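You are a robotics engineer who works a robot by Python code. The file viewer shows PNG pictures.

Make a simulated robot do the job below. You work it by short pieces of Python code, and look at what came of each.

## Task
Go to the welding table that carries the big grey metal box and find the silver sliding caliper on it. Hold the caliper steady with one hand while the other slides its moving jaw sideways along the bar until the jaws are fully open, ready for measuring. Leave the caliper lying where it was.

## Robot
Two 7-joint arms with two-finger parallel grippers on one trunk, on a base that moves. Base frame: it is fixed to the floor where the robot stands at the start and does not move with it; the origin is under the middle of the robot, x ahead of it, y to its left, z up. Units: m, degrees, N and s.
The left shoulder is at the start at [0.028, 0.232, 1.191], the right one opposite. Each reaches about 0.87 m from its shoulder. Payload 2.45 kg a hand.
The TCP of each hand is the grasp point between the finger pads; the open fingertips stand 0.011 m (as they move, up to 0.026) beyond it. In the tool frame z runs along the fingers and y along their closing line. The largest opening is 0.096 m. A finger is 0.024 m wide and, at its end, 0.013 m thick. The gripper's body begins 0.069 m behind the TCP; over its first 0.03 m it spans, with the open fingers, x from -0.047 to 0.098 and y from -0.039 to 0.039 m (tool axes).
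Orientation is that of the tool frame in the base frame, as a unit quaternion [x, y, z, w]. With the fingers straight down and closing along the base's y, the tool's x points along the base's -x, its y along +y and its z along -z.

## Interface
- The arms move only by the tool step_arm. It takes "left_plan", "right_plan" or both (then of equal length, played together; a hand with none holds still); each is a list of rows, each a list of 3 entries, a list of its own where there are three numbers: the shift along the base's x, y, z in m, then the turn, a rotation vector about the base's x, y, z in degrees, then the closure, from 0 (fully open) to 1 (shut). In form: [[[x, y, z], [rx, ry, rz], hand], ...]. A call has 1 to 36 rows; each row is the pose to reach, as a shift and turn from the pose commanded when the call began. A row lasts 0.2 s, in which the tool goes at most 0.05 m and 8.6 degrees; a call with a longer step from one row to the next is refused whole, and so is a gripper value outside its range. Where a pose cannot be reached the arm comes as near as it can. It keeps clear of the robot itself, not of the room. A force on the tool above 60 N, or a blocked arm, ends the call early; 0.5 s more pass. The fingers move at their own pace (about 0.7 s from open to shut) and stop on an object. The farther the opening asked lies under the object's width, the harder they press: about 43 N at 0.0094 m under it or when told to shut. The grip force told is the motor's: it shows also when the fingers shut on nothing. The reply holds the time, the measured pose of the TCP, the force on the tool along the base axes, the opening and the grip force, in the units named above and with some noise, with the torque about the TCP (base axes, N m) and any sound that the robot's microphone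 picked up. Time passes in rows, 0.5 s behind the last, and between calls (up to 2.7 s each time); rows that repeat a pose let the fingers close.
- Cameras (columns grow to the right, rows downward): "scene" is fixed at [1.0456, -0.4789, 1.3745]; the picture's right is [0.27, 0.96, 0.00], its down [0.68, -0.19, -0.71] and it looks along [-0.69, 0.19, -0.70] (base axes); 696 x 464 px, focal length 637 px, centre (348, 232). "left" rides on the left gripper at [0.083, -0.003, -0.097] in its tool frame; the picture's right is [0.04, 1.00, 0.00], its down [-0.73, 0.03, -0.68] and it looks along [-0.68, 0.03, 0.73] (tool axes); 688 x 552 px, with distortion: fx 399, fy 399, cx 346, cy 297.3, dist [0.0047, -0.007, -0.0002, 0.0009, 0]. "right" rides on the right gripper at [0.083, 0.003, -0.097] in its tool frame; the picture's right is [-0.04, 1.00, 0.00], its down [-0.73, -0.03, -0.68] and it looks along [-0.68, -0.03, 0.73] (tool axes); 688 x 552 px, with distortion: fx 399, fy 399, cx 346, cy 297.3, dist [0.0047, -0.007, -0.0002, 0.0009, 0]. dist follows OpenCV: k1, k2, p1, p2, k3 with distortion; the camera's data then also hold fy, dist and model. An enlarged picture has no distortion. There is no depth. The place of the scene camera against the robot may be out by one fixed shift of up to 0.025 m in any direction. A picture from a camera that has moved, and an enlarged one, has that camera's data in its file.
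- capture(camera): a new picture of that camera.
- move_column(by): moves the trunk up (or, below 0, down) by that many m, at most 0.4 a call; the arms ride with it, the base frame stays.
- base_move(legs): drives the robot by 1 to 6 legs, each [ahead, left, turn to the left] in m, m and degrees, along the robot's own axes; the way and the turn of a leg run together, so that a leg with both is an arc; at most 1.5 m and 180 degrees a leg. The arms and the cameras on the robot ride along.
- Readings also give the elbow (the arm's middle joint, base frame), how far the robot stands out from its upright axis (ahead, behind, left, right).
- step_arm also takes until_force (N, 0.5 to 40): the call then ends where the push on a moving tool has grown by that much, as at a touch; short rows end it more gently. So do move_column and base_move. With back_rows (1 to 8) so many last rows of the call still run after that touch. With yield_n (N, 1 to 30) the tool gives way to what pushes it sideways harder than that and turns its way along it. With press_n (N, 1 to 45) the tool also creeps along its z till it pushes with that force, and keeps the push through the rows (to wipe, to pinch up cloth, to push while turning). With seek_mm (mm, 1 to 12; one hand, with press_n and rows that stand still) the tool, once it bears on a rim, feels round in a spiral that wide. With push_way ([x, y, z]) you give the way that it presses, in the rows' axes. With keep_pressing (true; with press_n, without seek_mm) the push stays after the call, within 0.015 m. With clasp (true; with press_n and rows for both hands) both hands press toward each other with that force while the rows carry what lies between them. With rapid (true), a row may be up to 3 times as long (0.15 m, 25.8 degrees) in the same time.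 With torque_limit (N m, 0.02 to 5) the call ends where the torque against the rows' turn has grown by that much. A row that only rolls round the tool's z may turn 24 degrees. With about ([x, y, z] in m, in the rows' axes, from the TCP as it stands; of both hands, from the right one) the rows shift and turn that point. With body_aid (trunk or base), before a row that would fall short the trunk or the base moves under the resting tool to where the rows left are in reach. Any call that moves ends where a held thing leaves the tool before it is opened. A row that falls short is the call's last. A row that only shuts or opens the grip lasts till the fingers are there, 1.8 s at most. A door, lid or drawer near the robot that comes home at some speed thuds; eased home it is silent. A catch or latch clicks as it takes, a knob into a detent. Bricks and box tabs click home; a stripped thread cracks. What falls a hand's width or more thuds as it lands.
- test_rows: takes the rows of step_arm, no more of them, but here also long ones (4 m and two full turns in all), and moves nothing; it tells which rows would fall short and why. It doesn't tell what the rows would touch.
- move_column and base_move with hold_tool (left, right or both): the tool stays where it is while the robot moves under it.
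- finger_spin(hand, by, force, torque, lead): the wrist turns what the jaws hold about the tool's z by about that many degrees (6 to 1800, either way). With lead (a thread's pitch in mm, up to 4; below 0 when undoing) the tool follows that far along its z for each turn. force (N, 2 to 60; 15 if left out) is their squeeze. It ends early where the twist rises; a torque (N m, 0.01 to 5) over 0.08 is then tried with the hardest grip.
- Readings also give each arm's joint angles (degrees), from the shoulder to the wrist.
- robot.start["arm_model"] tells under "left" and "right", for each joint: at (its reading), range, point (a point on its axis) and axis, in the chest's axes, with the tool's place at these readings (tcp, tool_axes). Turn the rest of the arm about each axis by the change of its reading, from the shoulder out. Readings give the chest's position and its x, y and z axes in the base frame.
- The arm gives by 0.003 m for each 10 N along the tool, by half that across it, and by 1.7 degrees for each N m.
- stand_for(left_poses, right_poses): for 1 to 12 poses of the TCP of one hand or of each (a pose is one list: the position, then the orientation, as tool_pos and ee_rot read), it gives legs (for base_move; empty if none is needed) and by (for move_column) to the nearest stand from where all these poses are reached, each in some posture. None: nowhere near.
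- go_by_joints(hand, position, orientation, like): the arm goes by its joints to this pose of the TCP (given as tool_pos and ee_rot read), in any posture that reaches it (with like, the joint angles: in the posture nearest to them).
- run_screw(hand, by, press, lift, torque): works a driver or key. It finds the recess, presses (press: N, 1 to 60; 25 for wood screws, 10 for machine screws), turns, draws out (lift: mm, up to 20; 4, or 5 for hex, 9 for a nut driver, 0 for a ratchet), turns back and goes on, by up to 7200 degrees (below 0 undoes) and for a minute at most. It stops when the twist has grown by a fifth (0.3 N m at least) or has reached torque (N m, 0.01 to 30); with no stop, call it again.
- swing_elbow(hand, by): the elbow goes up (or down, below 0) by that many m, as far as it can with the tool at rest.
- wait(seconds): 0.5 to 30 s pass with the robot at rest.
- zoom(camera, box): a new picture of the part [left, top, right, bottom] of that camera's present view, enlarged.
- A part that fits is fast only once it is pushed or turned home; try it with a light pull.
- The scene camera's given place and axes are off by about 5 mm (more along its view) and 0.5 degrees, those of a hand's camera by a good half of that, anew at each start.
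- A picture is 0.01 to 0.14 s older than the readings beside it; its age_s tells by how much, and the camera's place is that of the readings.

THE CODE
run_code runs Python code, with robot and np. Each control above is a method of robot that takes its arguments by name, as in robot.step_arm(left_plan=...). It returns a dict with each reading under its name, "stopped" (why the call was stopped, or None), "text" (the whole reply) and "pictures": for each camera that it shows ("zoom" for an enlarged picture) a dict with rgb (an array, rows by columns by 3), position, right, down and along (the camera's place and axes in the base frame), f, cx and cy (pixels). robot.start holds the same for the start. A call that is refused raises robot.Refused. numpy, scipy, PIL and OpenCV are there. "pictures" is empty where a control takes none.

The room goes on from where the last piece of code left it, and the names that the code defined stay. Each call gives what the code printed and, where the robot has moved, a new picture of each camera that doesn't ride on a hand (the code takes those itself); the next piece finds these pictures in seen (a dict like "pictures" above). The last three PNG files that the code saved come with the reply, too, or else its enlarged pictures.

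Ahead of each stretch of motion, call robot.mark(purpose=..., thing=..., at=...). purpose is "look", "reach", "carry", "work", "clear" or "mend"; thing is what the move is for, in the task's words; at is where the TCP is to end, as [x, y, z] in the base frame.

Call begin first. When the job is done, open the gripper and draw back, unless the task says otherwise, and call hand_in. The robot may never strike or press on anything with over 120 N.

Request:
begin()

```text
The code runs in /workdir/runs/start0.
clock: 0.0
left_tool_pos: [0.3829, -0.0694, 1.0429]
left_ee_rot: [0.001, 1.0, 0.0, 0.001]
left_ft_force: [0.1, -0.5, -0.1]
left_ft_torque: [-0.01, -0.01, -0.01]
left_opening: 0.096
left_gripper_force: 0.0
left_joint angles: [92.7, 4.3, -79.9, 101.7, -88.3, 100.6, -82.4]
left_elbow: [0.3728, 0.2298, 1.1965]
right_tool_pos: [0.3771, -0.4684, 1.025]
right_ee_rot: [-0.008, 1.0, 0.001, -0.013]
right_ft_force: [-0.3, -0.7, 0.8]
right_ft_torque: [-0.01, 0.04, -0.01]
right_opening: 0.0959
right_gripper_force: 0.0
right_joint angles: [10.0, 88.2, 0.2, 112.3, 92.3, -98.3, 21.6]
right_elbow: [0.0579, -0.5786, 1.1855]
trunk travel left (down, up): [-0.358, 0.208]
robot x, y, heading: [0.0008, -0.0001, 0.1]
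stands out: [0.456, 0.306, 0.314, 0.625]
chest position: [0.0287, 0.014, 1.1929]
chest axes: [[0.9986, -0.0007, -0.0536], [0.0, 0.9999, -0.0124], [0.0536, 0.0124, 0.9985]]
at 0 s; pictures: scene
```

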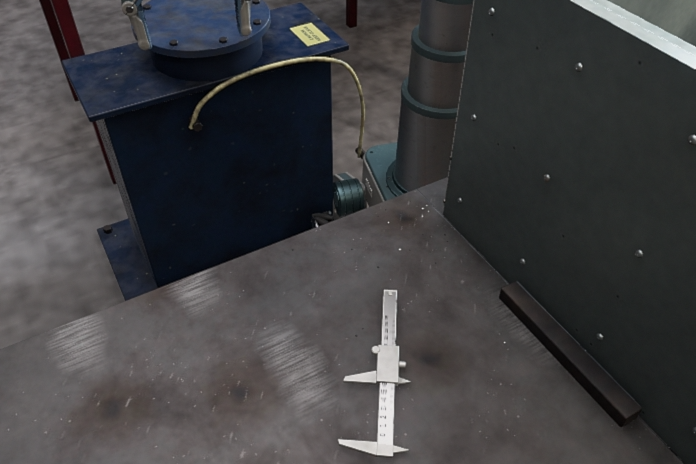

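```python
from PIL import Image
import cv2
print(robot.start.keys())
print(robot.start['text'])
print(robot.start['arm_model'])
def sv(p,name):
    Image.fromarray(np.asarray(p['rgb']).astype(np.uint8)).save(name)
def info(p):
    return {k:(v if k!='rgb' else v.shape) for k,v in p.items()}
L0=robot.capture(camera='left')['pictures']['left']
R0=robot.capture(camera='right')['pictures']['right']
Z0=robot.zoom(camera='scene',box=[280,275,490,464])['pictures']['zoom']
for p in (L0,R0,Z0,robot.start['pictures']['scene']): print(info(p))
sv(L0,'L0.png');sv(R0,'R0.png');sv(Z0,'Z0.png')
```

```text
dict_keys(['stopped', 'text', 'clock', 'left_tool_pos', 'left_ee_rot', 'left_ft_force', 'left_ft_torque', 'left_opening', 'left_gripper_force', 'left_joint angles', 'left_elbow', 'right_tool_pos', 'right_ee_rot', 'right_ft_force', 'right_ft_torque', 'right_opening', 'right_gripper_force', 'right_joint angles', 'right_elbow', 'trunk travel left (down, up)', 'robot x, y, heading', 'stands out', 'chest position', 'chest axes', 'pictures', 'arm_model'])
clock: 0.0
left_tool_pos: [0.3829, -0.0694, 1.0429]
left_ee_rot: [0.001, 1.0, 0.0, 0.001]
left_ft_force: [0.1, -0.5, -0.1]
left_ft_torque: [-0.01, -0.01, -0.01]
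left_opening: 0.096
left_gripper_force: 0.0
left_joint angles: [92.7, 4.3, -79.9, 101.7, -88.3, 100.6, -82.4]
left_elbow: [0.3728, 0.2298, 1.1965]
right_tool_pos: [0.3771, -0.4684, 1.025]
right_ee_rot: [-0.008, 1.0, 0.001, -0.013]
right_ft_force: [-0.3, -0.7, 0.8]
right_ft_torque: [-0.01, 0.04, -0.01]
right_opening: 0.0959
right_gripper_force: 0.0
right_joint angles: [10.0, 88.2, 0.2, 112.3, 92.3, -98.3, 21.6]
right_elbow: [0.0579, -0.5786, 1.1855]
trunk travel left (down, up): [-0.358, 0.208]
robot x, y, heading: [0.0008, -0.0001, 0.1]
stands out: [0.456, 0.306, 0.314, 0.625]
chest position: [0.0287, 0.014, 1.1929]
chest axes: [[0.9986, -0.0007, -0.0536], [0.0, 0.9999, -0.0124], [0.0536, 0.0124, 0.9985]]
{'left': {'at': [92.66, 4.26, -79.91, 101.72, -88.32, 100.57, -82.41], 'range': [[-66.0, 170.0], [-23.0, 147.0], [-147.0, 147.0], [2.0, 144.0], [-164.0, 164.0], [-115.0, 115.0], [-172.0, 172.0]], 'point': [[-0.0005, 0.1466, -0.0003], [-0.0006, 0.2176, 0.0006], [0.1019, 0.2252, 0.0072], [0.3429, 0.2131, 0.0277], [0.3586, 0.11, 0.046], [0.3283, -0.1008, 0.0784], [0.3322, -0.0995, 0.0236]], 'axis': [[0.0007, -0.9999, -0.0124], [-0.0636, -0.0124, 0.9979], [-0.9952, -0.0742, -0.0643], [0.0757, -0.1624, -0.9838], [0.141, 0.9785, -0.1507], [0.9889, -0.132, 0.0681], [-0.0718, -0.0235, 0.9971]], 'slides': [False, False, False, False, False, False, False], 'tcp': [0.3431, -0.0959, -0.1276], 'tool_axes': [[-0.9974, -0.0001, -0.0718], [-0.0018, 0.9997, 0.0234], [0.0718, 0.0235, -0.9971]]}, 'right': {'at': [9.95, 88.18, 0.16, 112.26, 92.27, -98.33, 21.59], 'range': [[-66.0, 170.0], [-23.0, 147.0], [-147.0, 147.0], [2.0, 144.0], [-164.0, 164.0], [-115.0, 115.0], [-172.0, 172.0]], 'point': [[-0.0003, -0.1762, -0.0043], [-0.0002, -0.2472, -0.0052], [0.0004, -0.35, -0.0097], [0.0319, -0.5901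, -0.0143], [0.1352, -0.58, 0.0064], [0.3303, -0.4989, 0.0483], [0.3327, -0.4975, -0.0066]], 'axis': [[0.0007, -0.9999, -0.0124], [-0.9818, 0.0017, -0.1897], [0.0067, -0.999, -0.0436], [-0.1923, -0.0441, 0.9803], [0.9057, 0.3767, 0.1946], [0.3852, -0.9228, -0.0064], [0.0442, 0.0253, -0.9987]], 'slides': [False, False, False, False, False, False, False], 'tcp': [0.3394, -0.4937, -0.158], 'tool_axes': [[-0.9988, -0.0179, -0.0446], [-0.019, 0.9995, 0.0245], [0.0442, 0.0253, -0.9987]]}}
{'position': array([ 0.3002, -0.0754,  1.1416]), 'right': array([-4.070e-02,  9.992e-01, -3.000e-04]), 'down': array([0.7322, 0.03  , 0.6804]), 'along': array([ 0.6799,  0.0275, -0.7328]), 'f': 399.0, 'cx': 346.0, 'cy': 297.3, 'fy': 399.0, 'dist': array([ 0.0047, -0.007 , -0.0002,  0.0009,  0.    ]), 'model': 'radial', 'age_s': 0.095, 'rgb': (552, 688, 3)}
{'position': array([ 0.2968, -0.4656,  1.1264]), 'right': array([ 0.0236,  0.9997, -0.0014]), 'down': array([ 0.7519, -0.0167,  0.6591]), 'along': array([ 0.6588, -0.0166, -0.7521]), 'f': 399.0, 'cx': 346.0, 'cy': 297.3, 'fy': 399.0, 'dist': array([ 0.0047, -0.007 , -0.0002,  0.0009,  0.    ]), 'model': 'radial', 'age_s': 0.078, 'rgb': (552, 688, 3)}
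{'position': array([ 1.0456, -0.4789,  1.3745]), 'right': array([0.2678, 0.9635, 0.    ]), 'down': array([ 0.6767, -0.1881, -0.7118]), 'along': array([-0.6858,  0.1906, -0.7023]), 'f': 1564.9, 'cx': 257.2, 'cy': -105.6, 'age_s': 0.087, 'rgb': (464, 696, 3)}
{'position': array([ 1.0456, -0.4789,  1.3745]), 'right': array([0.2678, 0.9635, 0.    ]), 'down': array([ 0.6767, -0.1881, -0.7118]), 'along': array([-0.6858,  0.1906, -0.7023]), 'f': 637.4, 'cx': 348.0, 'cy': 232.0, 'age_s': 0.087, 'rgb': (464, 696, 3)}
at 0 s; pictures: L0.png, R0.png, Z0.png
```

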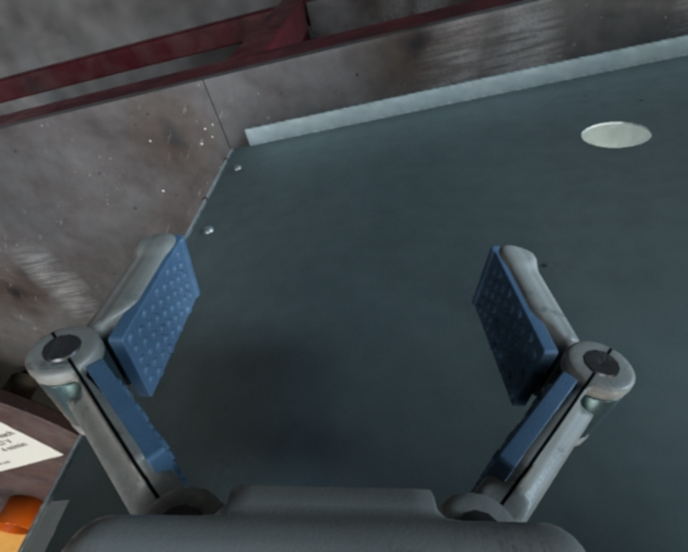

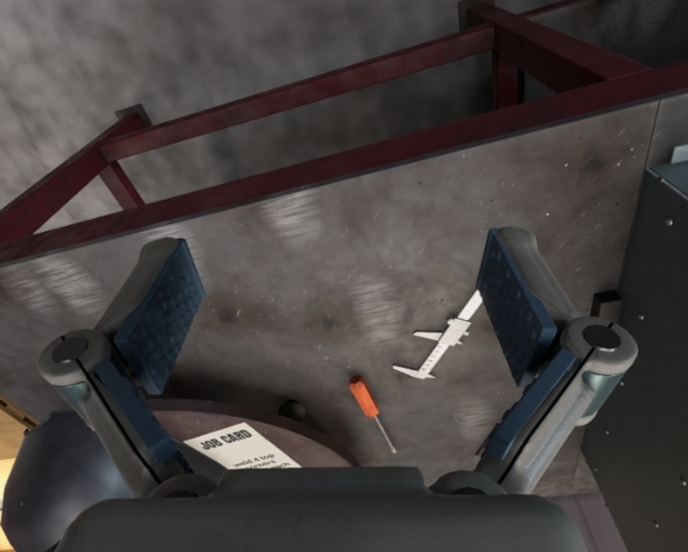

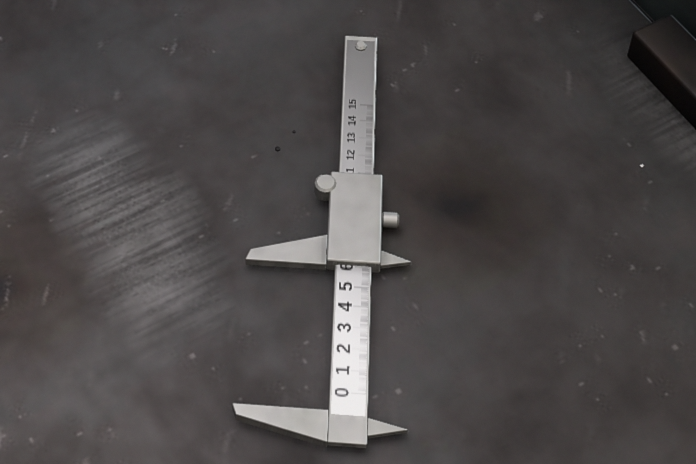

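```python
ZR=robot.zoom(camera='right',box=[375,275,510,390])['pictures']['zoom']
Z1=robot.zoom(camera='scene',box=[330,325,450,405])['pictures']['zoom']
Z2=robot.zoom(camera='scene',box=[320,384,440,464])['pictures']['zoom']
for p in (ZR,Z1,Z2): print(info(p))
sv(ZR,'ZR.png');sv(Z1,'Z1.png');sv(Z2,'Z2.png')
```

```text
{'position': array([ 0.2968, -0.4656,  1.1264]), 'right': array([ 0.0236,  0.9997, -0.0014]), 'down': array([ 0.7519, -0.0167,  0.6591]), 'along': array([ 0.6588, -0.0166, -0.7521]), 'f': 1901.2, 'cx': -115.2, 'cy': 106.3, 'age_s': 0.078, 'rgb': (548, 688, 3)}
{'position': array([ 1.0456, -0.4789,  1.3745]), 'right': array([0.2678, 0.9635, 0.    ]), 'down': array([ 0.6767, -0.1881, -0.7118]), 'along': array([-0.6858,  0.1906, -0.7023]), 'f': 3697.0, 'cx': 104.4, 'cy': -539.4, 'age_s': 0.087, 'rgb': (464, 696, 3)}
{'position': array([ 1.0456, -0.4789,  1.3745]), 'right': array([0.2678, 0.9635, 0.    ]), 'down': array([ 0.6767, -0.1881, -0.7118]), 'along': array([-0.6858,  0.1906, -0.7023]), 'f': 3697.0, 'cx': 162.4, 'cy': -881.6, 'age_s': 0.087, 'rgb': (464, 696, 3)}
at 0 s; pictures: ZR.png, Z1.png, Z2.png
```

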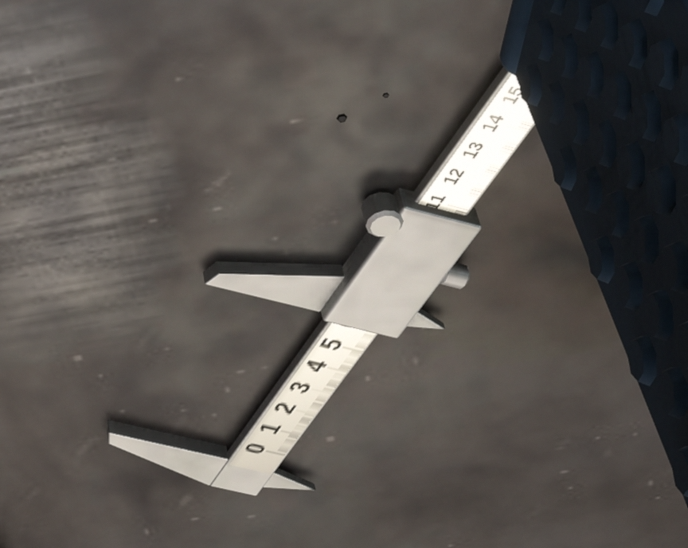

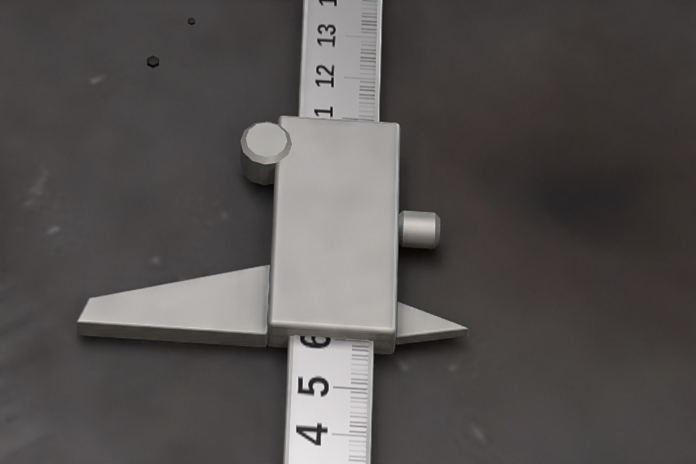

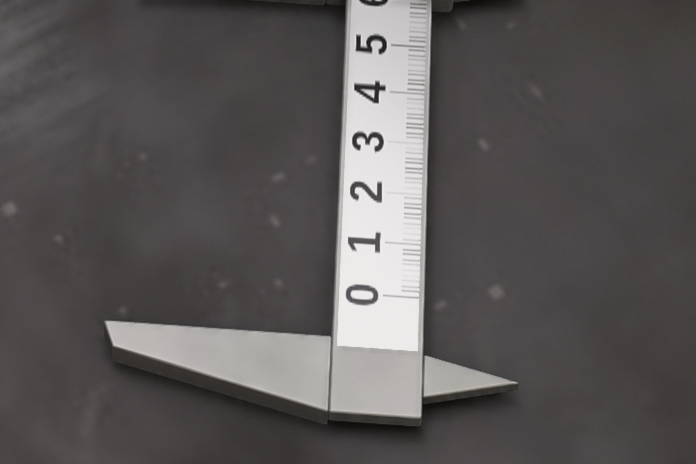

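```python
np.set_printoptions(precision=4,suppress=True,linewidth=150)
def ray(p,u,v):
    if 'dist' in p and p['dist'] is not None:
        K=np.array([[p['f'],0,p['cx']],[0,p.get('fy',p['f']),p['cy']],[0,0,1]],float)
        x,y=cv2.undistortPoints(np.array([[[u,v]]],float),K,np.array(p['dist'],float))[0,0]
    else:
        x=(u-p['cx'])/p['f'];y=(v-p['cy'])/p['f']
    d=np.array(p['along'])+x*np.array(p['right'])+y*np.array(p['down'])
    return np.array(p['position'],float),d/np.linalg.norm(d)
def tri(*obs):
    A=np.zeros((3,3));b=np.zeros(3);rs=[]
    for p,u,v in obs:
        o,d=ray(p,u,v);M=np.eye(3)-np.outer(d,d);A+=M;b+=M@o;rs.append((o,d,M))
    X=np.linalg.solve(A,b)
    return X,[M@(X-o) for o,d,M in rs]
def onz(p,u,v,z):
    o,d=ray(p,u,v);return o+d*(z-o[2])/d[2]
def proj(p,X):
    r=np.array(X)-p['position'];z=r@p['along']
    return np.array([p['cx']+p['f']*(r@p['right'])/z,p['cy']+p['f']*(r@p['down'])/z])
C={'fjtip':((ZR,109,432),(Z2,105,321)),'fjtip2':((ZR,109,443),(Z2,113,347)),'sfj':((ZR,315,489),(Z2,517,382)),
'hc1':((ZR,211,486),(Z2,329,412)),'hc2':((ZR,257,495),(Z2,421,418)),'mjtip':((ZR,206,283),(Z1,78,321)),'smj':((ZR,443,328),(Z1,467,327)),
'sp1':((ZR,342,118),(Z1,153,62)),'sp2':((ZR,386,95),(Z1,191,21)),'wheel':((ZR,384,223),(Z1,266,141)),
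's1':((ZR,480,226),(Z1,399,124)),'s2':((ZR,398,337),(Z1,394,329)),'s3':((ZR,324,319),(Z1,272,324))}
for k,o in C.items():
    X,r=tri(*o);print(k,X,r[0])
```

```text
fjtip [ 0.7406 -0.4075  0.7678] [-0.0001  0.0029  0.0004]
fjtip2 [ 0.7457 -0.4073  0.7678] [-0.0001  0.0028  0.0004]
sfj [ 0.7707 -0.3421  0.767 ] [-0.0002  0.0035  0.0009]
hc1 [ 0.7673 -0.3748  0.7677] [-0.0001  0.0031  0.0006]
hc2 [ 0.7725 -0.36    0.7674] [-0.0002  0.0033  0.0007]
mjtip [ 0.6762 -0.3844  0.769 ] [-0.0001  0.0031  0.0006]
smj [ 0.6973 -0.3152  0.7683] [-0.0003  0.0041  0.0013]
sp1 [ 0.6203 -0.3539  0.7653] [-0.0002  0.0034  0.0009]
sp2 [ 0.6127 -0.3438  0.7654] [-0.0002  0.0035  0.001 ]
wheel [ 0.6502 -0.3401  0.7734] [-0.0002  0.0038  0.0011]
s1 [ 0.653  -0.3139  0.7725] [-0.0003  0.0041  0.0014]
s2 [ 0.6961 -0.3292  0.7723] [-0.0003  0.0037  0.0011]
s3 [ 0.6886 -0.3507  0.7718] [-0.0002  0.0036  0.0009]
at 0 s; pictures: none, as the robot has not moved
```

```python
ZLa=robot.zoom(camera='left',box=[110,55,290,199])['pictures']['zoom']
ZRa=robot.zoom(camera='right',box=[508,75,688,219])['pictures']['zoom']
S0=robot.capture(camera='scene')['pictures']['scene']
sv(ZLa,'ZLa.png');sv(ZRa,'ZRa.png')
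Image.fromarray(S0['rgb']).resize((1392,928),Image.LANCZOS).save('S0.png')
```

```text
at 0 s; pictures: ZLa.png, ZRa.png, S0.png
```

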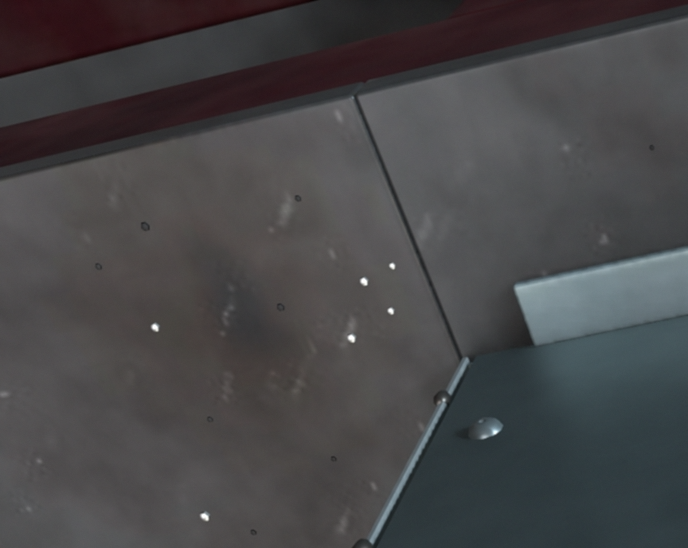

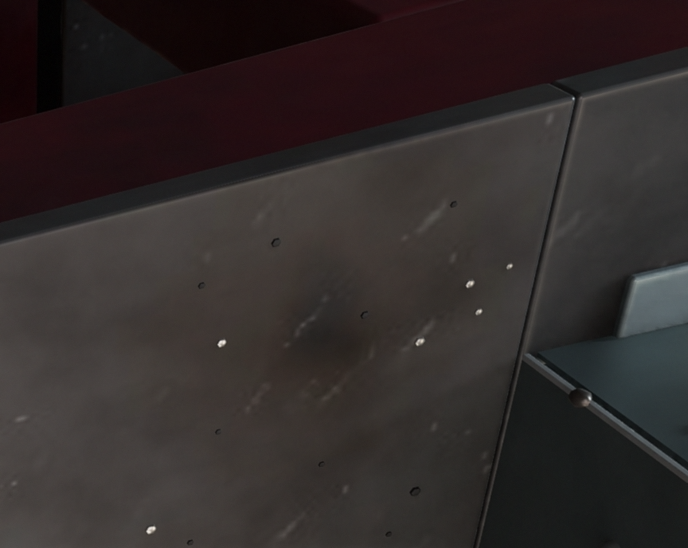

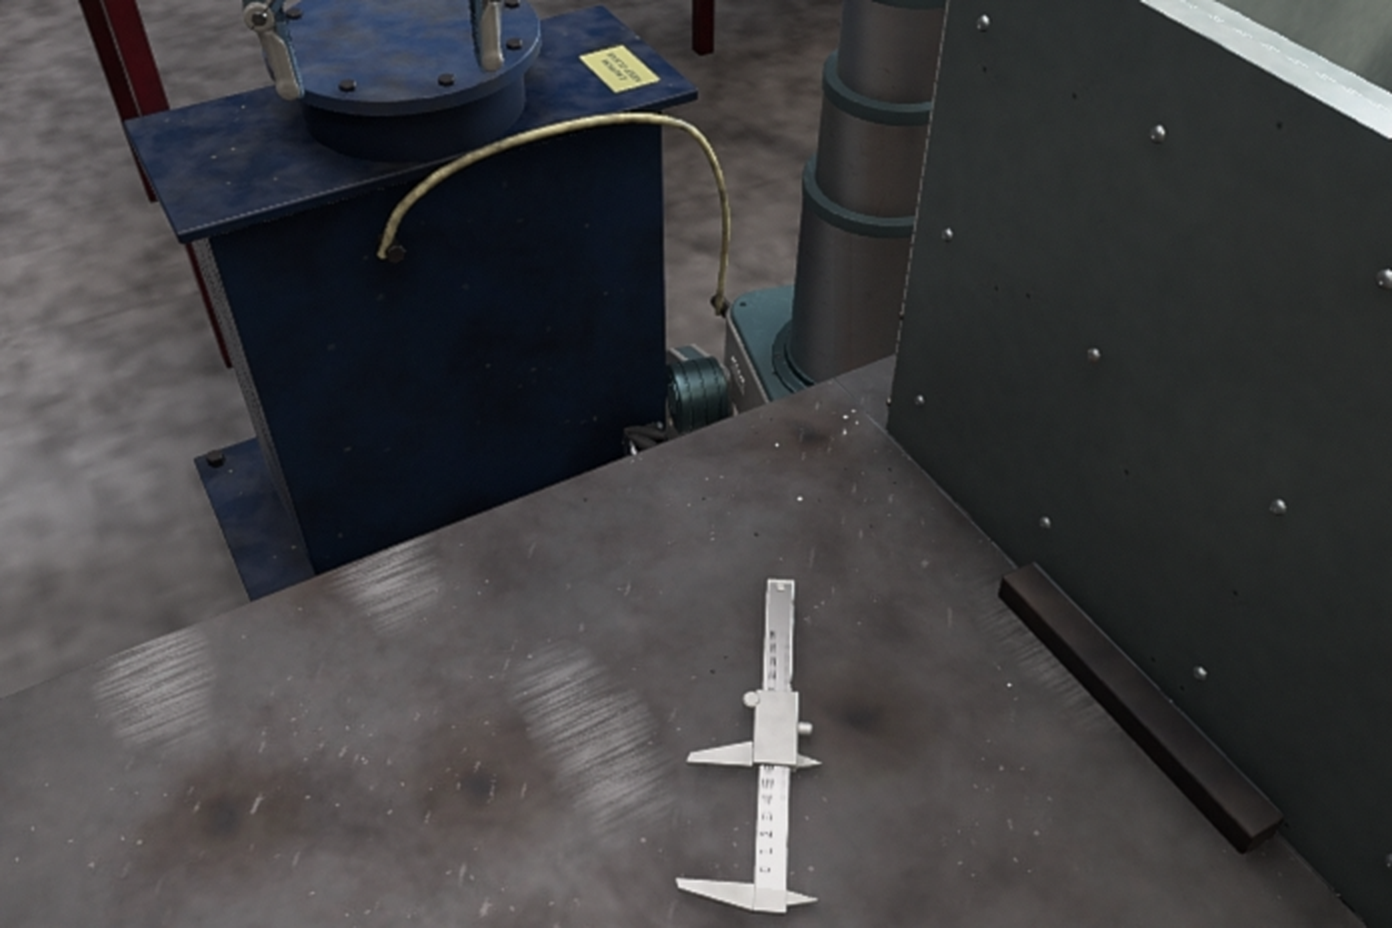

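```python
ZSa=robot.zoom(camera='scene',box=[340,175,475,265])['pictures']['zoom'];sv(ZSa,'ZSa.png')
D={'a':((ZLa,155,327),(ZRa,222,343)),'b':((ZLa,351,338),(ZRa,420,342)),'c':((ZLa,364,282),(ZRa,470,284)),'d':((ZLa,392,266),(ZRa,510,266)),
'e':((ZLa,390,311),(ZRa,479,312)),'f':((ZLa,205,517),(ZRa,151,530)),'g':((ZLa,145,226),(ZRa,276,243)),'seam':((ZLa,355,97),(ZRa,575,98)),'boxc':((ZLa,467,358),(ZRa,527,355))}
for k,o in D.items():
    X,r=tri(*o);print(k,X,r[0])
```

```text
a [ 0.4593 -0.2591  0.7548] [-0.0006  0.     -0.0002]
b [ 0.46   -0.2096  0.7553] [-0.0005  0.     -0.0002]
c [ 0.4456 -0.2035  0.7552] [-0.0006  0.     -0.0002]
d [ 0.4413 -0.1957  0.7552] [-0.0007  0.     -0.0002]
e [ 0.4525 -0.1983  0.7554] [-0.0006  0.     -0.0002]
f [ 0.5125 -0.2607  0.7548] [-0.0005  0.     -0.0003]
g [ 0.4345 -0.2544  0.7546] [-0.0006  0.     -0.0002]
seam [ 0.4036 -0.1976  0.7538] [-0.0007  0.     -0.0002]
boxc [ 0.4642 -0.1808  0.755 ] [-0.0005  0.     -0.0002]
at 0 s; pictures: ZSa.png
```

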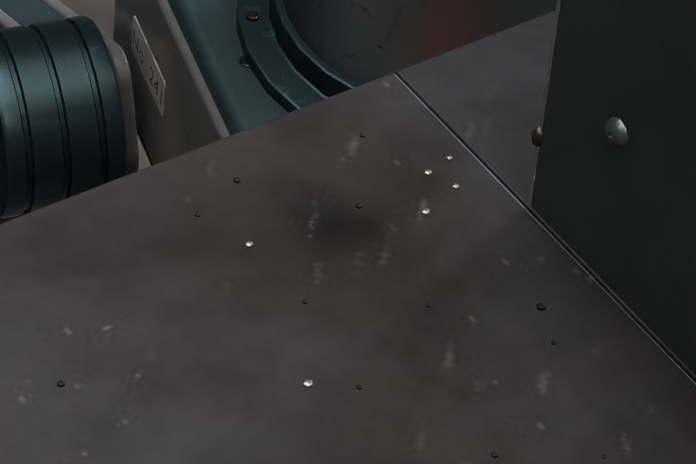

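```python
from scipy.optimize import least_squares
from scipy.spatial.transform import Rotation as Rot
Spx={'a':(249,244),'b':(426,211),'c':(428,172),'d':(449,157),'e':(456,185),'f':(308,383),'g':(237,180),'seam':(396,74),'boxc':(531,207)}
def corr(p,x):
    q=dict(p);Rm=Rot.from_rotvec(x[3:6]).as_matrix()
    q['position']=np.array(p['position'])+x[:3]
    for k in('right','down','along'):q[k]=Rm@np.array(p[k])
    return q
def res(x):
    r=[]
    xs,xl,xr=x[:6],x[6:12],x[12:18];zt=x[18]
    for k,o in D.items():
        X,rr=tri((corr(o[0][0],xl),*o[0][1:]),(corr(o[1][0],xr),*o[1][1:]),(corr(ZSa,xs),*Spx[k]))
        w=0.0003 if len(k)==1 else 0.001
        r+=list(np.concatenate(rr)/w)
        if len(k)==1:r.append((X[2]-zt-0.0005)/0.0005)
    for k,o in C.items():
        X,rr=tri((corr(o[0][0],xr),*o[0][1:]),(corr(o[1][0],xs),*o[1][1:]))
        r+=list(np.concatenate(rr)/0.0003)
        if k.startswith('sp'):r.append((X[2]-zt-0.0005)/0.0003)
    r+=list(xs[:3]/0.015)+list(xs[3:]/np.radians(.5))+list(xl[:3]/.003)+list(xl[3:]/np.radians(.3))+list(xr[:3]/.003)+list(xr[3:]/np.radians(.3))
    return np.array(r)
x0=np.zeros(19);x0[18]=.754
sol=least_squares(res,x0);x=sol.x;print(sol.cost,x[:3],np.degrees(x[3:6]),x[6:9],np.degrees(x[9:12]),x[12:15],np.degrees(x[15:18]),x[18])
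xs,xl,xr,zt=x[:6],x[6:12],x[12:18],x[18]
P={}
for k,o in C.items():
    P[k],rr=tri((corr(o[0][0],xr),*o[0][1:]),(corr(o[1][0],xs),*o[1][1:]));print(k,P[k],np.linalg.norm(rr[0]).round(4))
Sc=corr(S0,xs);Z0c=corr(Z0,xs)
print('tail',onz(Z0c,346,37,zt+.004),onz(Z0c,377,37,zt+.004),'stop',onz(Z0c,361,45,zt+.006))
for n,(u,v) in {'edge1':(0,697),'edge2':(836,378),'boxb1':(888,428),'boxb2':(1365,925),'bar1':(1000,597),'bar2':(1245,853),'bar3':(1281,835)}.items():
    print(n,onz(Sc,u/2,v/2,zt))
b1=onz(Sc,444,214,zt);b2=onz(Sc,682.5,462.5,zt);nb=np.cross(b2-b1,[0,0,1]);nb/=np.linalg.norm(nb)
for u,v in[(1142,0),(1392,140),(946,0)]:
    o,d=ray(Sc,u/2,v/2);print('wall',o+d*((b1-o)@nb)/(d@nb))
```

```text
3.6051273854511474 [ 0.0057 -0.0035 -0.0134] [-0.0578 -0.1165 -0.0419] [-0.0004 -0.0003  0.0008] [-0.0914  0.034  -0.0028] [ 0.0002  0.0004 -0.0003] [-0.1224 -0.1573  0.005 ] 0.7551662935563241
fjtip [ 0.751  -0.4094  0.7609] 0.0001
fjtip2 [ 0.756  -0.4092  0.761 ] 0.0
sfj [ 0.7806 -0.3439  0.7605] 0.0001
hc1 [ 0.7774 -0.3767  0.7613] 0.0001
hc2 [ 0.7825 -0.3619  0.761 ] 0.0001
mjtip [ 0.6864 -0.386   0.7607] 0.0
smj [ 0.7069 -0.3165  0.7603] 0.0002
sp1 [ 0.6299 -0.355   0.7557] 0.0
sp2 [ 0.6222 -0.3448  0.7556] 0.0001
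wheel [ 0.6599 -0.3412  0.7646] 0.0001
s1 [ 0.6625 -0.3149  0.7637] 0.0001
s2 [ 0.7059 -0.3305  0.7643] 0.0001
s3 [ 0.6985 -0.3521  0.7638] 0.0001
tail [ 0.5758 -0.304   0.7592] [ 0.58   -0.289   0.7592] stop [ 0.5843 -0.299   0.7612]
edge1 [ 0.5374 -0.7515  0.7552]
edge2 [ 0.4043 -0.197   0.7552]
boxb1 [ 0.4639 -0.1804  0.7552]
boxb2 [ 0.8633 -0.0867  0.7552]
bar1 [ 0.6234 -0.1706  0.7552]
bar2 [ 0.8133 -0.1221  0.7552]
bar3 [ 0.8094 -0.0982  0.7552]
wall [ 0.5869 -0.1515  1.114 ]
wall [ 0.716  -0.1213  1.1138]
wall [ 0.4609 -0.1811  1.0617]
at 0 s; pictures: none, as the robot has not moved
```

```python
ZSb=robot.zoom(camera='scene',box=[285,110,465,240])['pictures']['zoom'];sv(ZSb,'ZSb.png')
ZSc=robot.zoom(camera='scene',box=[30,0,480,310])['pictures']['zoom']
im=np.clip(255*(ZSc['rgb']/255.)**0.55,0,255).astype(np.uint8);Image.fromarray(im).resize((1392,928),Image.LANCZOS).save('ZSc.png');print(info(ZSc))
im=np.clip(255*(R0['rgb']/255.)**0.6,0,255).astype(np.uint8);Image.fromarray(im).resize((1376,1104),Image.LANCZOS).save('R0b.png')
R0c=corr(R0,xr);L0c=corr(L0,xl)
print('blue foot',onz(Sc,97.5,230,0.015),onz(Sc,125,300,0.015),onz(Sc,128,219,0.015))
print('leg R',onz(R0c,116,111,0),onz(R0c,143,104,0),'leg M',onz(R0c,459,3,0),onz(R0c,461,30,0))
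print('red legs behind',onz(Sc,351,27,0),onz(Sc,114,183,0))
for z in (0.5,0.6,0.7,0.8):
    print(z,[onz(Sc,u/2,v/2,z)[:2] for u,v in [(126,120),(180,235),(697,92),(605,7)]])
```

```text
{'position': array([ 1.0456, -0.4789,  1.3745]), 'right': array([0.2678, 0.9635, 0.    ]), 'down': array([ 0.6767, -0.1881, -0.7118]), 'along': array([-0.6858,  0.1906, -0.7023]), 'f': 954.1, 'cx': 487.2, 'cy': 347.3, 'age_s': 0.087, 'rgb': (464, 696, 3)}
blue foot [-0.4683 -0.8424  0.015 ] [-0.1676 -0.7705  0.015 ] [-0.493  -0.7523  0.015 ]
leg R [ 0.6134 -1.0917  0.    ] [ 0.5979 -1.013   0.    ] leg M [ 0.4015 -0.2148  0.    ] [ 0.4535 -0.2016  0.    ]
red legs behind [-1.5281  0.25    0.    ] [-0.6994 -0.7942  0.    ]
0.5 [array([-0.609 , -0.8006]), array([-0.3159, -0.7298]), array([-0.4778, -0.0551]), array([-0.7629, -0.1191])]
0.6 [array([-0.4162, -0.7637]), array([-0.1571, -0.701 ]), array([-0.3002, -0.1048]), array([-0.5522, -0.1613])]
0.7 [array([-0.2234, -0.7267]), array([ 0.0017, -0.6723]), array([-0.1226, -0.1544]), array([-0.3415, -0.2035])]
0.8 [array([-0.0306, -0.6898]), array([ 0.1604, -0.6436]), array([ 0.0549, -0.204 ]), array([-0.1308, -0.2457])]
at 0 s; pictures: ZSb.png, ZSc.png, R0b.png
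```

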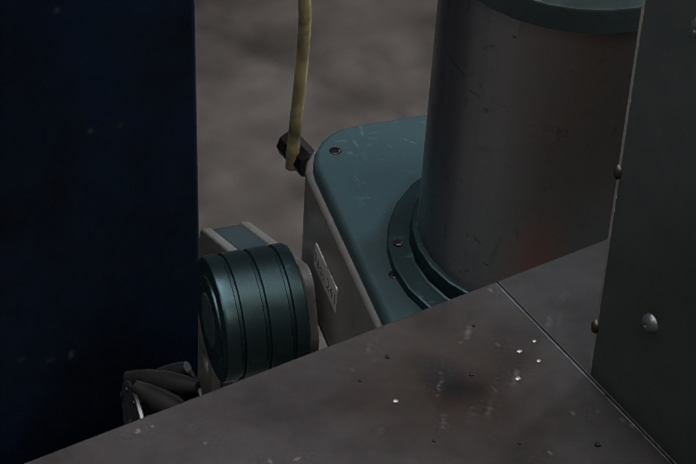

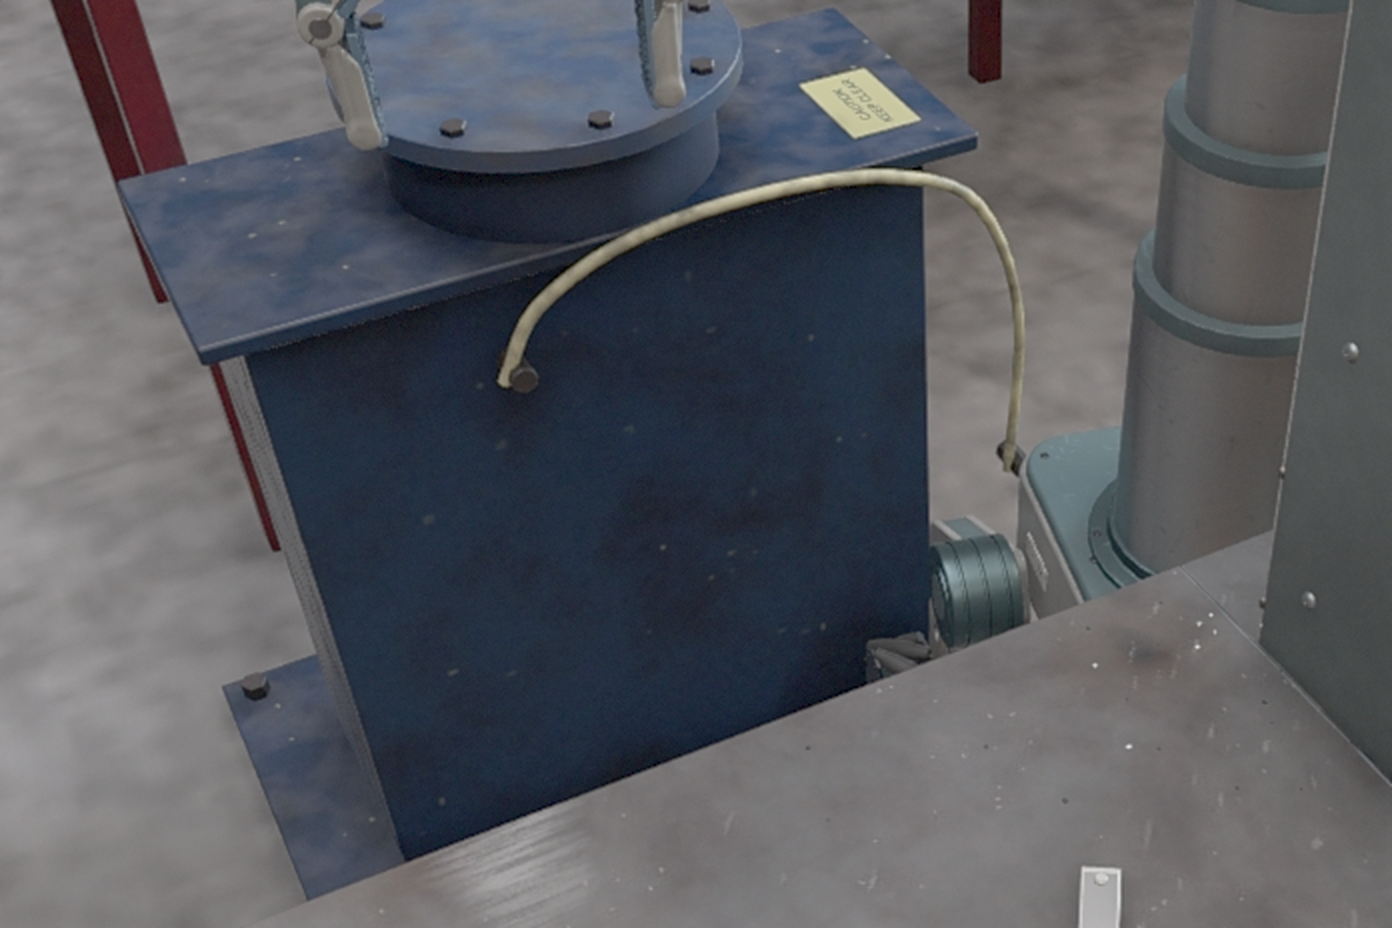

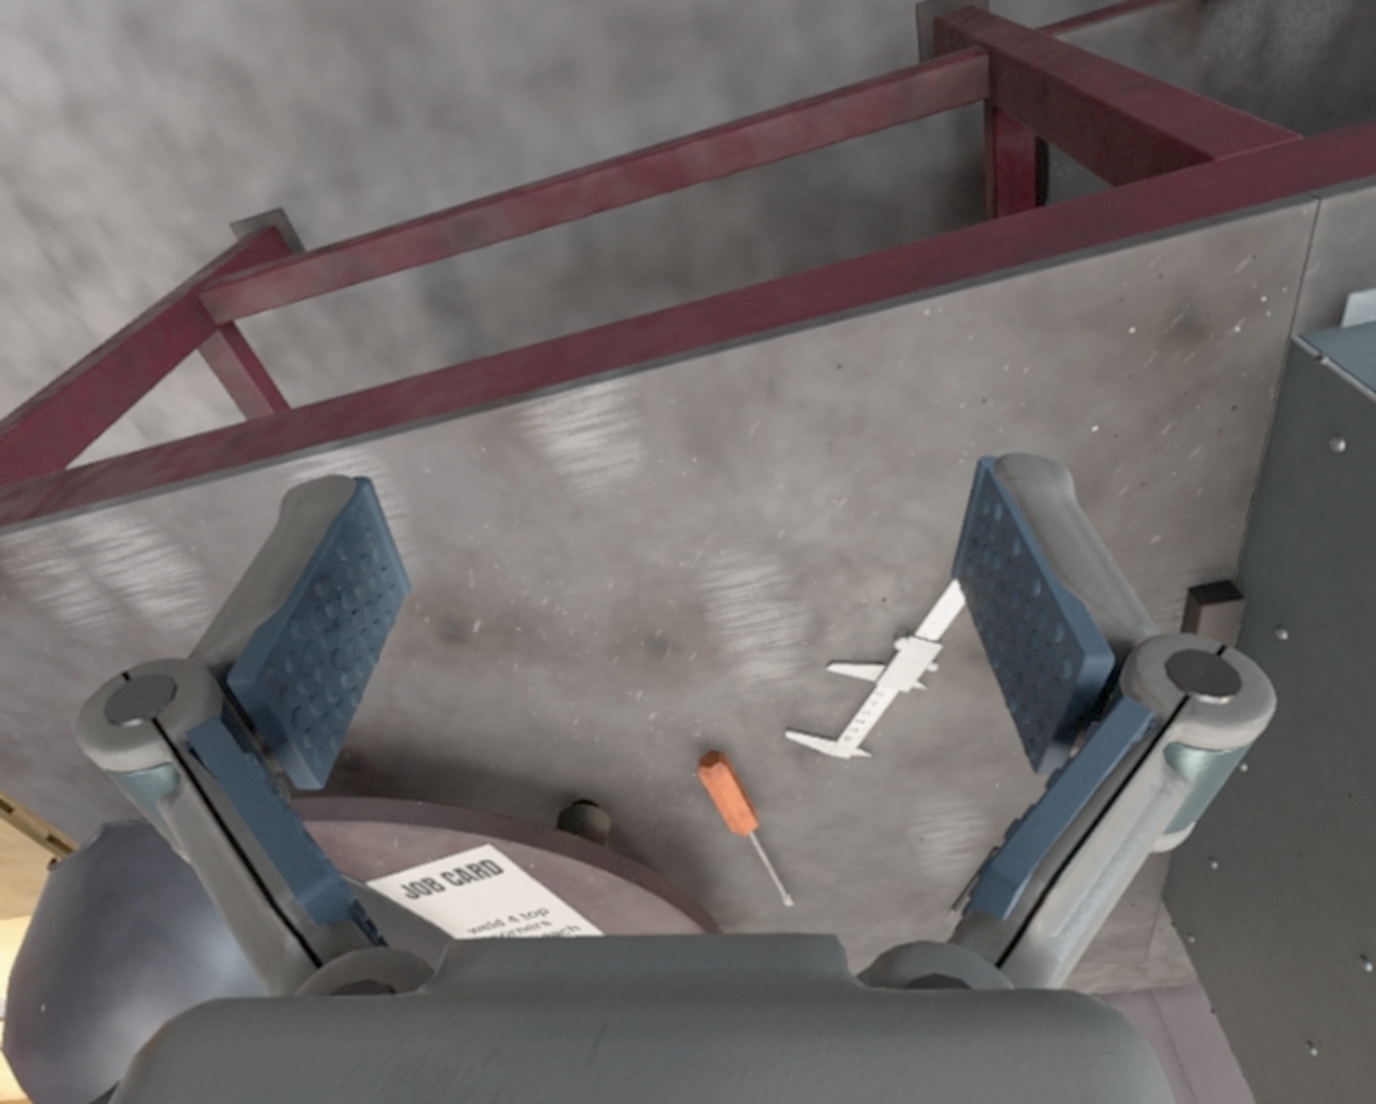

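```python
ZSd=robot.zoom(camera='scene',box=[295,160,400,230])['pictures']['zoom']
def gam(p,name,g=0.5,s=2):
    im=np.clip(255*(p['rgb']/255.)**g,0,255).astype(np.uint8);h,w=im.shape[:2]
    Image.fromarray(im).resize((w*s,h*s),Image.LANCZOS).save(name)
gam(ZSd,'ZSd.png')
ZRb=robot.zoom(camera='right',box=[430,0,688,130])['pictures']['zoom'];gam(ZRb,'ZRb.png',.6)
ZLb=robot.zoom(camera='left',box=[0,0,480,140])['pictures']['zoom'];gam(ZLb,'ZLb.png',.6)
th=np.arctan2(0.5374-0.4043,0.7515-0.197);print(np.degrees(th))
ea=np.array([np.cos(th),np.sin(th),0]);eb=np.array([-np.sin(th),np.cos(th),0])
def ab(X):return np.array([X@ea,X@eb,X[2]])
ZSbc=corr(ZSb,xs);ZScc=corr(ZSc,xs)
for n,(u,v) in {'wheel outer':(123,374),'wheel inner':(195,364),'rocker top':(203,230),'rocker top in':(247,222),'hub outer':(205,315),'body corner':(312,150),'body rear':(425,116),'body side':(380,325),'col':(415,230)}.items():
    print(n,[onz(ZSbc,u,v,z)[:2] for z in (0.1,0.15,0.2,0.25,0.3,0.35)])
print(info(ZRb),info(ZLb),info(ZSd))
```

```text
13.497687287640144
wheel outer [array([-0.2706, -0.2226]), array([-0.2182, -0.2329]), array([-0.1658, -0.2432]), array([-0.1134, -0.2535]), array([-0.061 , -0.2638]), array([-0.0086, -0.2741])]
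wheel inner [array([-0.2664, -0.1634]), array([-0.2142, -0.1761]), array([-0.1619, -0.1887]), array([-0.1097, -0.2014]), array([-0.0574, -0.214 ]), array([-0.0052, -0.2267])]
rocker top [array([-0.4294, -0.1139]), array([-0.3707, -0.1285]), array([-0.312 , -0.1431]), array([-0.2533, -0.1578]), array([-0.1946, -0.1724]), array([-0.1359, -0.187 ])]
rocker top in [array([-0.4297, -0.0743]), array([-0.371 , -0.0905]), array([-0.3122, -0.1067]), array([-0.2535, -0.1228]), array([-0.1948, -0.139 ]), array([-0.1361, -0.1552])]
hub outer [array([-0.3221, -0.1404]), array([-0.2676, -0.1539]), array([-0.2132, -0.1675]), array([-0.1587, -0.1811]), array([-0.1043, -0.1946]), array([-0.0498, -0.2082])]
body corner [array([-0.5121,  0.0094]), array([-0.4501, -0.0101]), array([-0.3881, -0.0296]), array([-0.3261, -0.0491]), array([-0.2641, -0.0686]), array([-0.2021, -0.0881])]
body rear [array([-0.5328,  0.1237]), array([-0.47  ,  0.0997]), array([-0.4072,  0.0757]), array([-0.3444,  0.0517]), array([-0.2816,  0.0276]), array([-0.2188,  0.0036])]
body side [array([-0.2711, -0.004 ]), array([-0.2187, -0.0229]), array([-0.1662, -0.0419]), array([-0.1138, -0.0609]), array([-0.0614, -0.0798]), array([-0.0089, -0.0988])]
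col [array([-0.38 ,  0.063]), array([-0.3233,  0.0414]), array([-0.2665,  0.0197]), array([-0.2098, -0.0019]), array([-0.153 , -0.0235]), array([-0.0963, -0.0451])]
{'position': array([ 0.2968, -0.4656,  1.1264]), 'right': array([ 0.0236,  0.9997, -0.0014]), 'down': array([ 0.7519, -0.0167,  0.6591]), 'along': array([ 0.6588, -0.0166, -0.7521]), 'f': 1059.6, 'cx': -222.5, 'cy': 796.8, 'age_s': 0.078, 'rgb': (548, 688, 3)} {'position': array([ 0.3002, -0.0754,  1.1416]), 'right': array([-0.0407,  0.9992, -0.0003]), 'down': array([0.7322, 0.03  , 0.6804]), 'along': array([ 0.6799,  0.0275, -0.7328]), 'f': 568.6, 'cx': 497.3, 'cy': 427.6, 'age_s': 0.095, 'rgb': (548, 688, 3)} {'position': array([ 1.0456, -0.4789,  1.3745]), 'right': array([0.2678, 0.9635, 0.    ]), 'down': array([ 0.6767, -0.1881, -0.7118]), 'along': array([-0.6858,  0.1906, -0.7023]), 'f': 4225.1, 'cx': 351.3, 'cy': 477.3, 'age_s': 0.087, 'rgb': (464, 696, 3)}
at 0 s; pictures: ZSd.png, ZRb.png, ZLb.png
```

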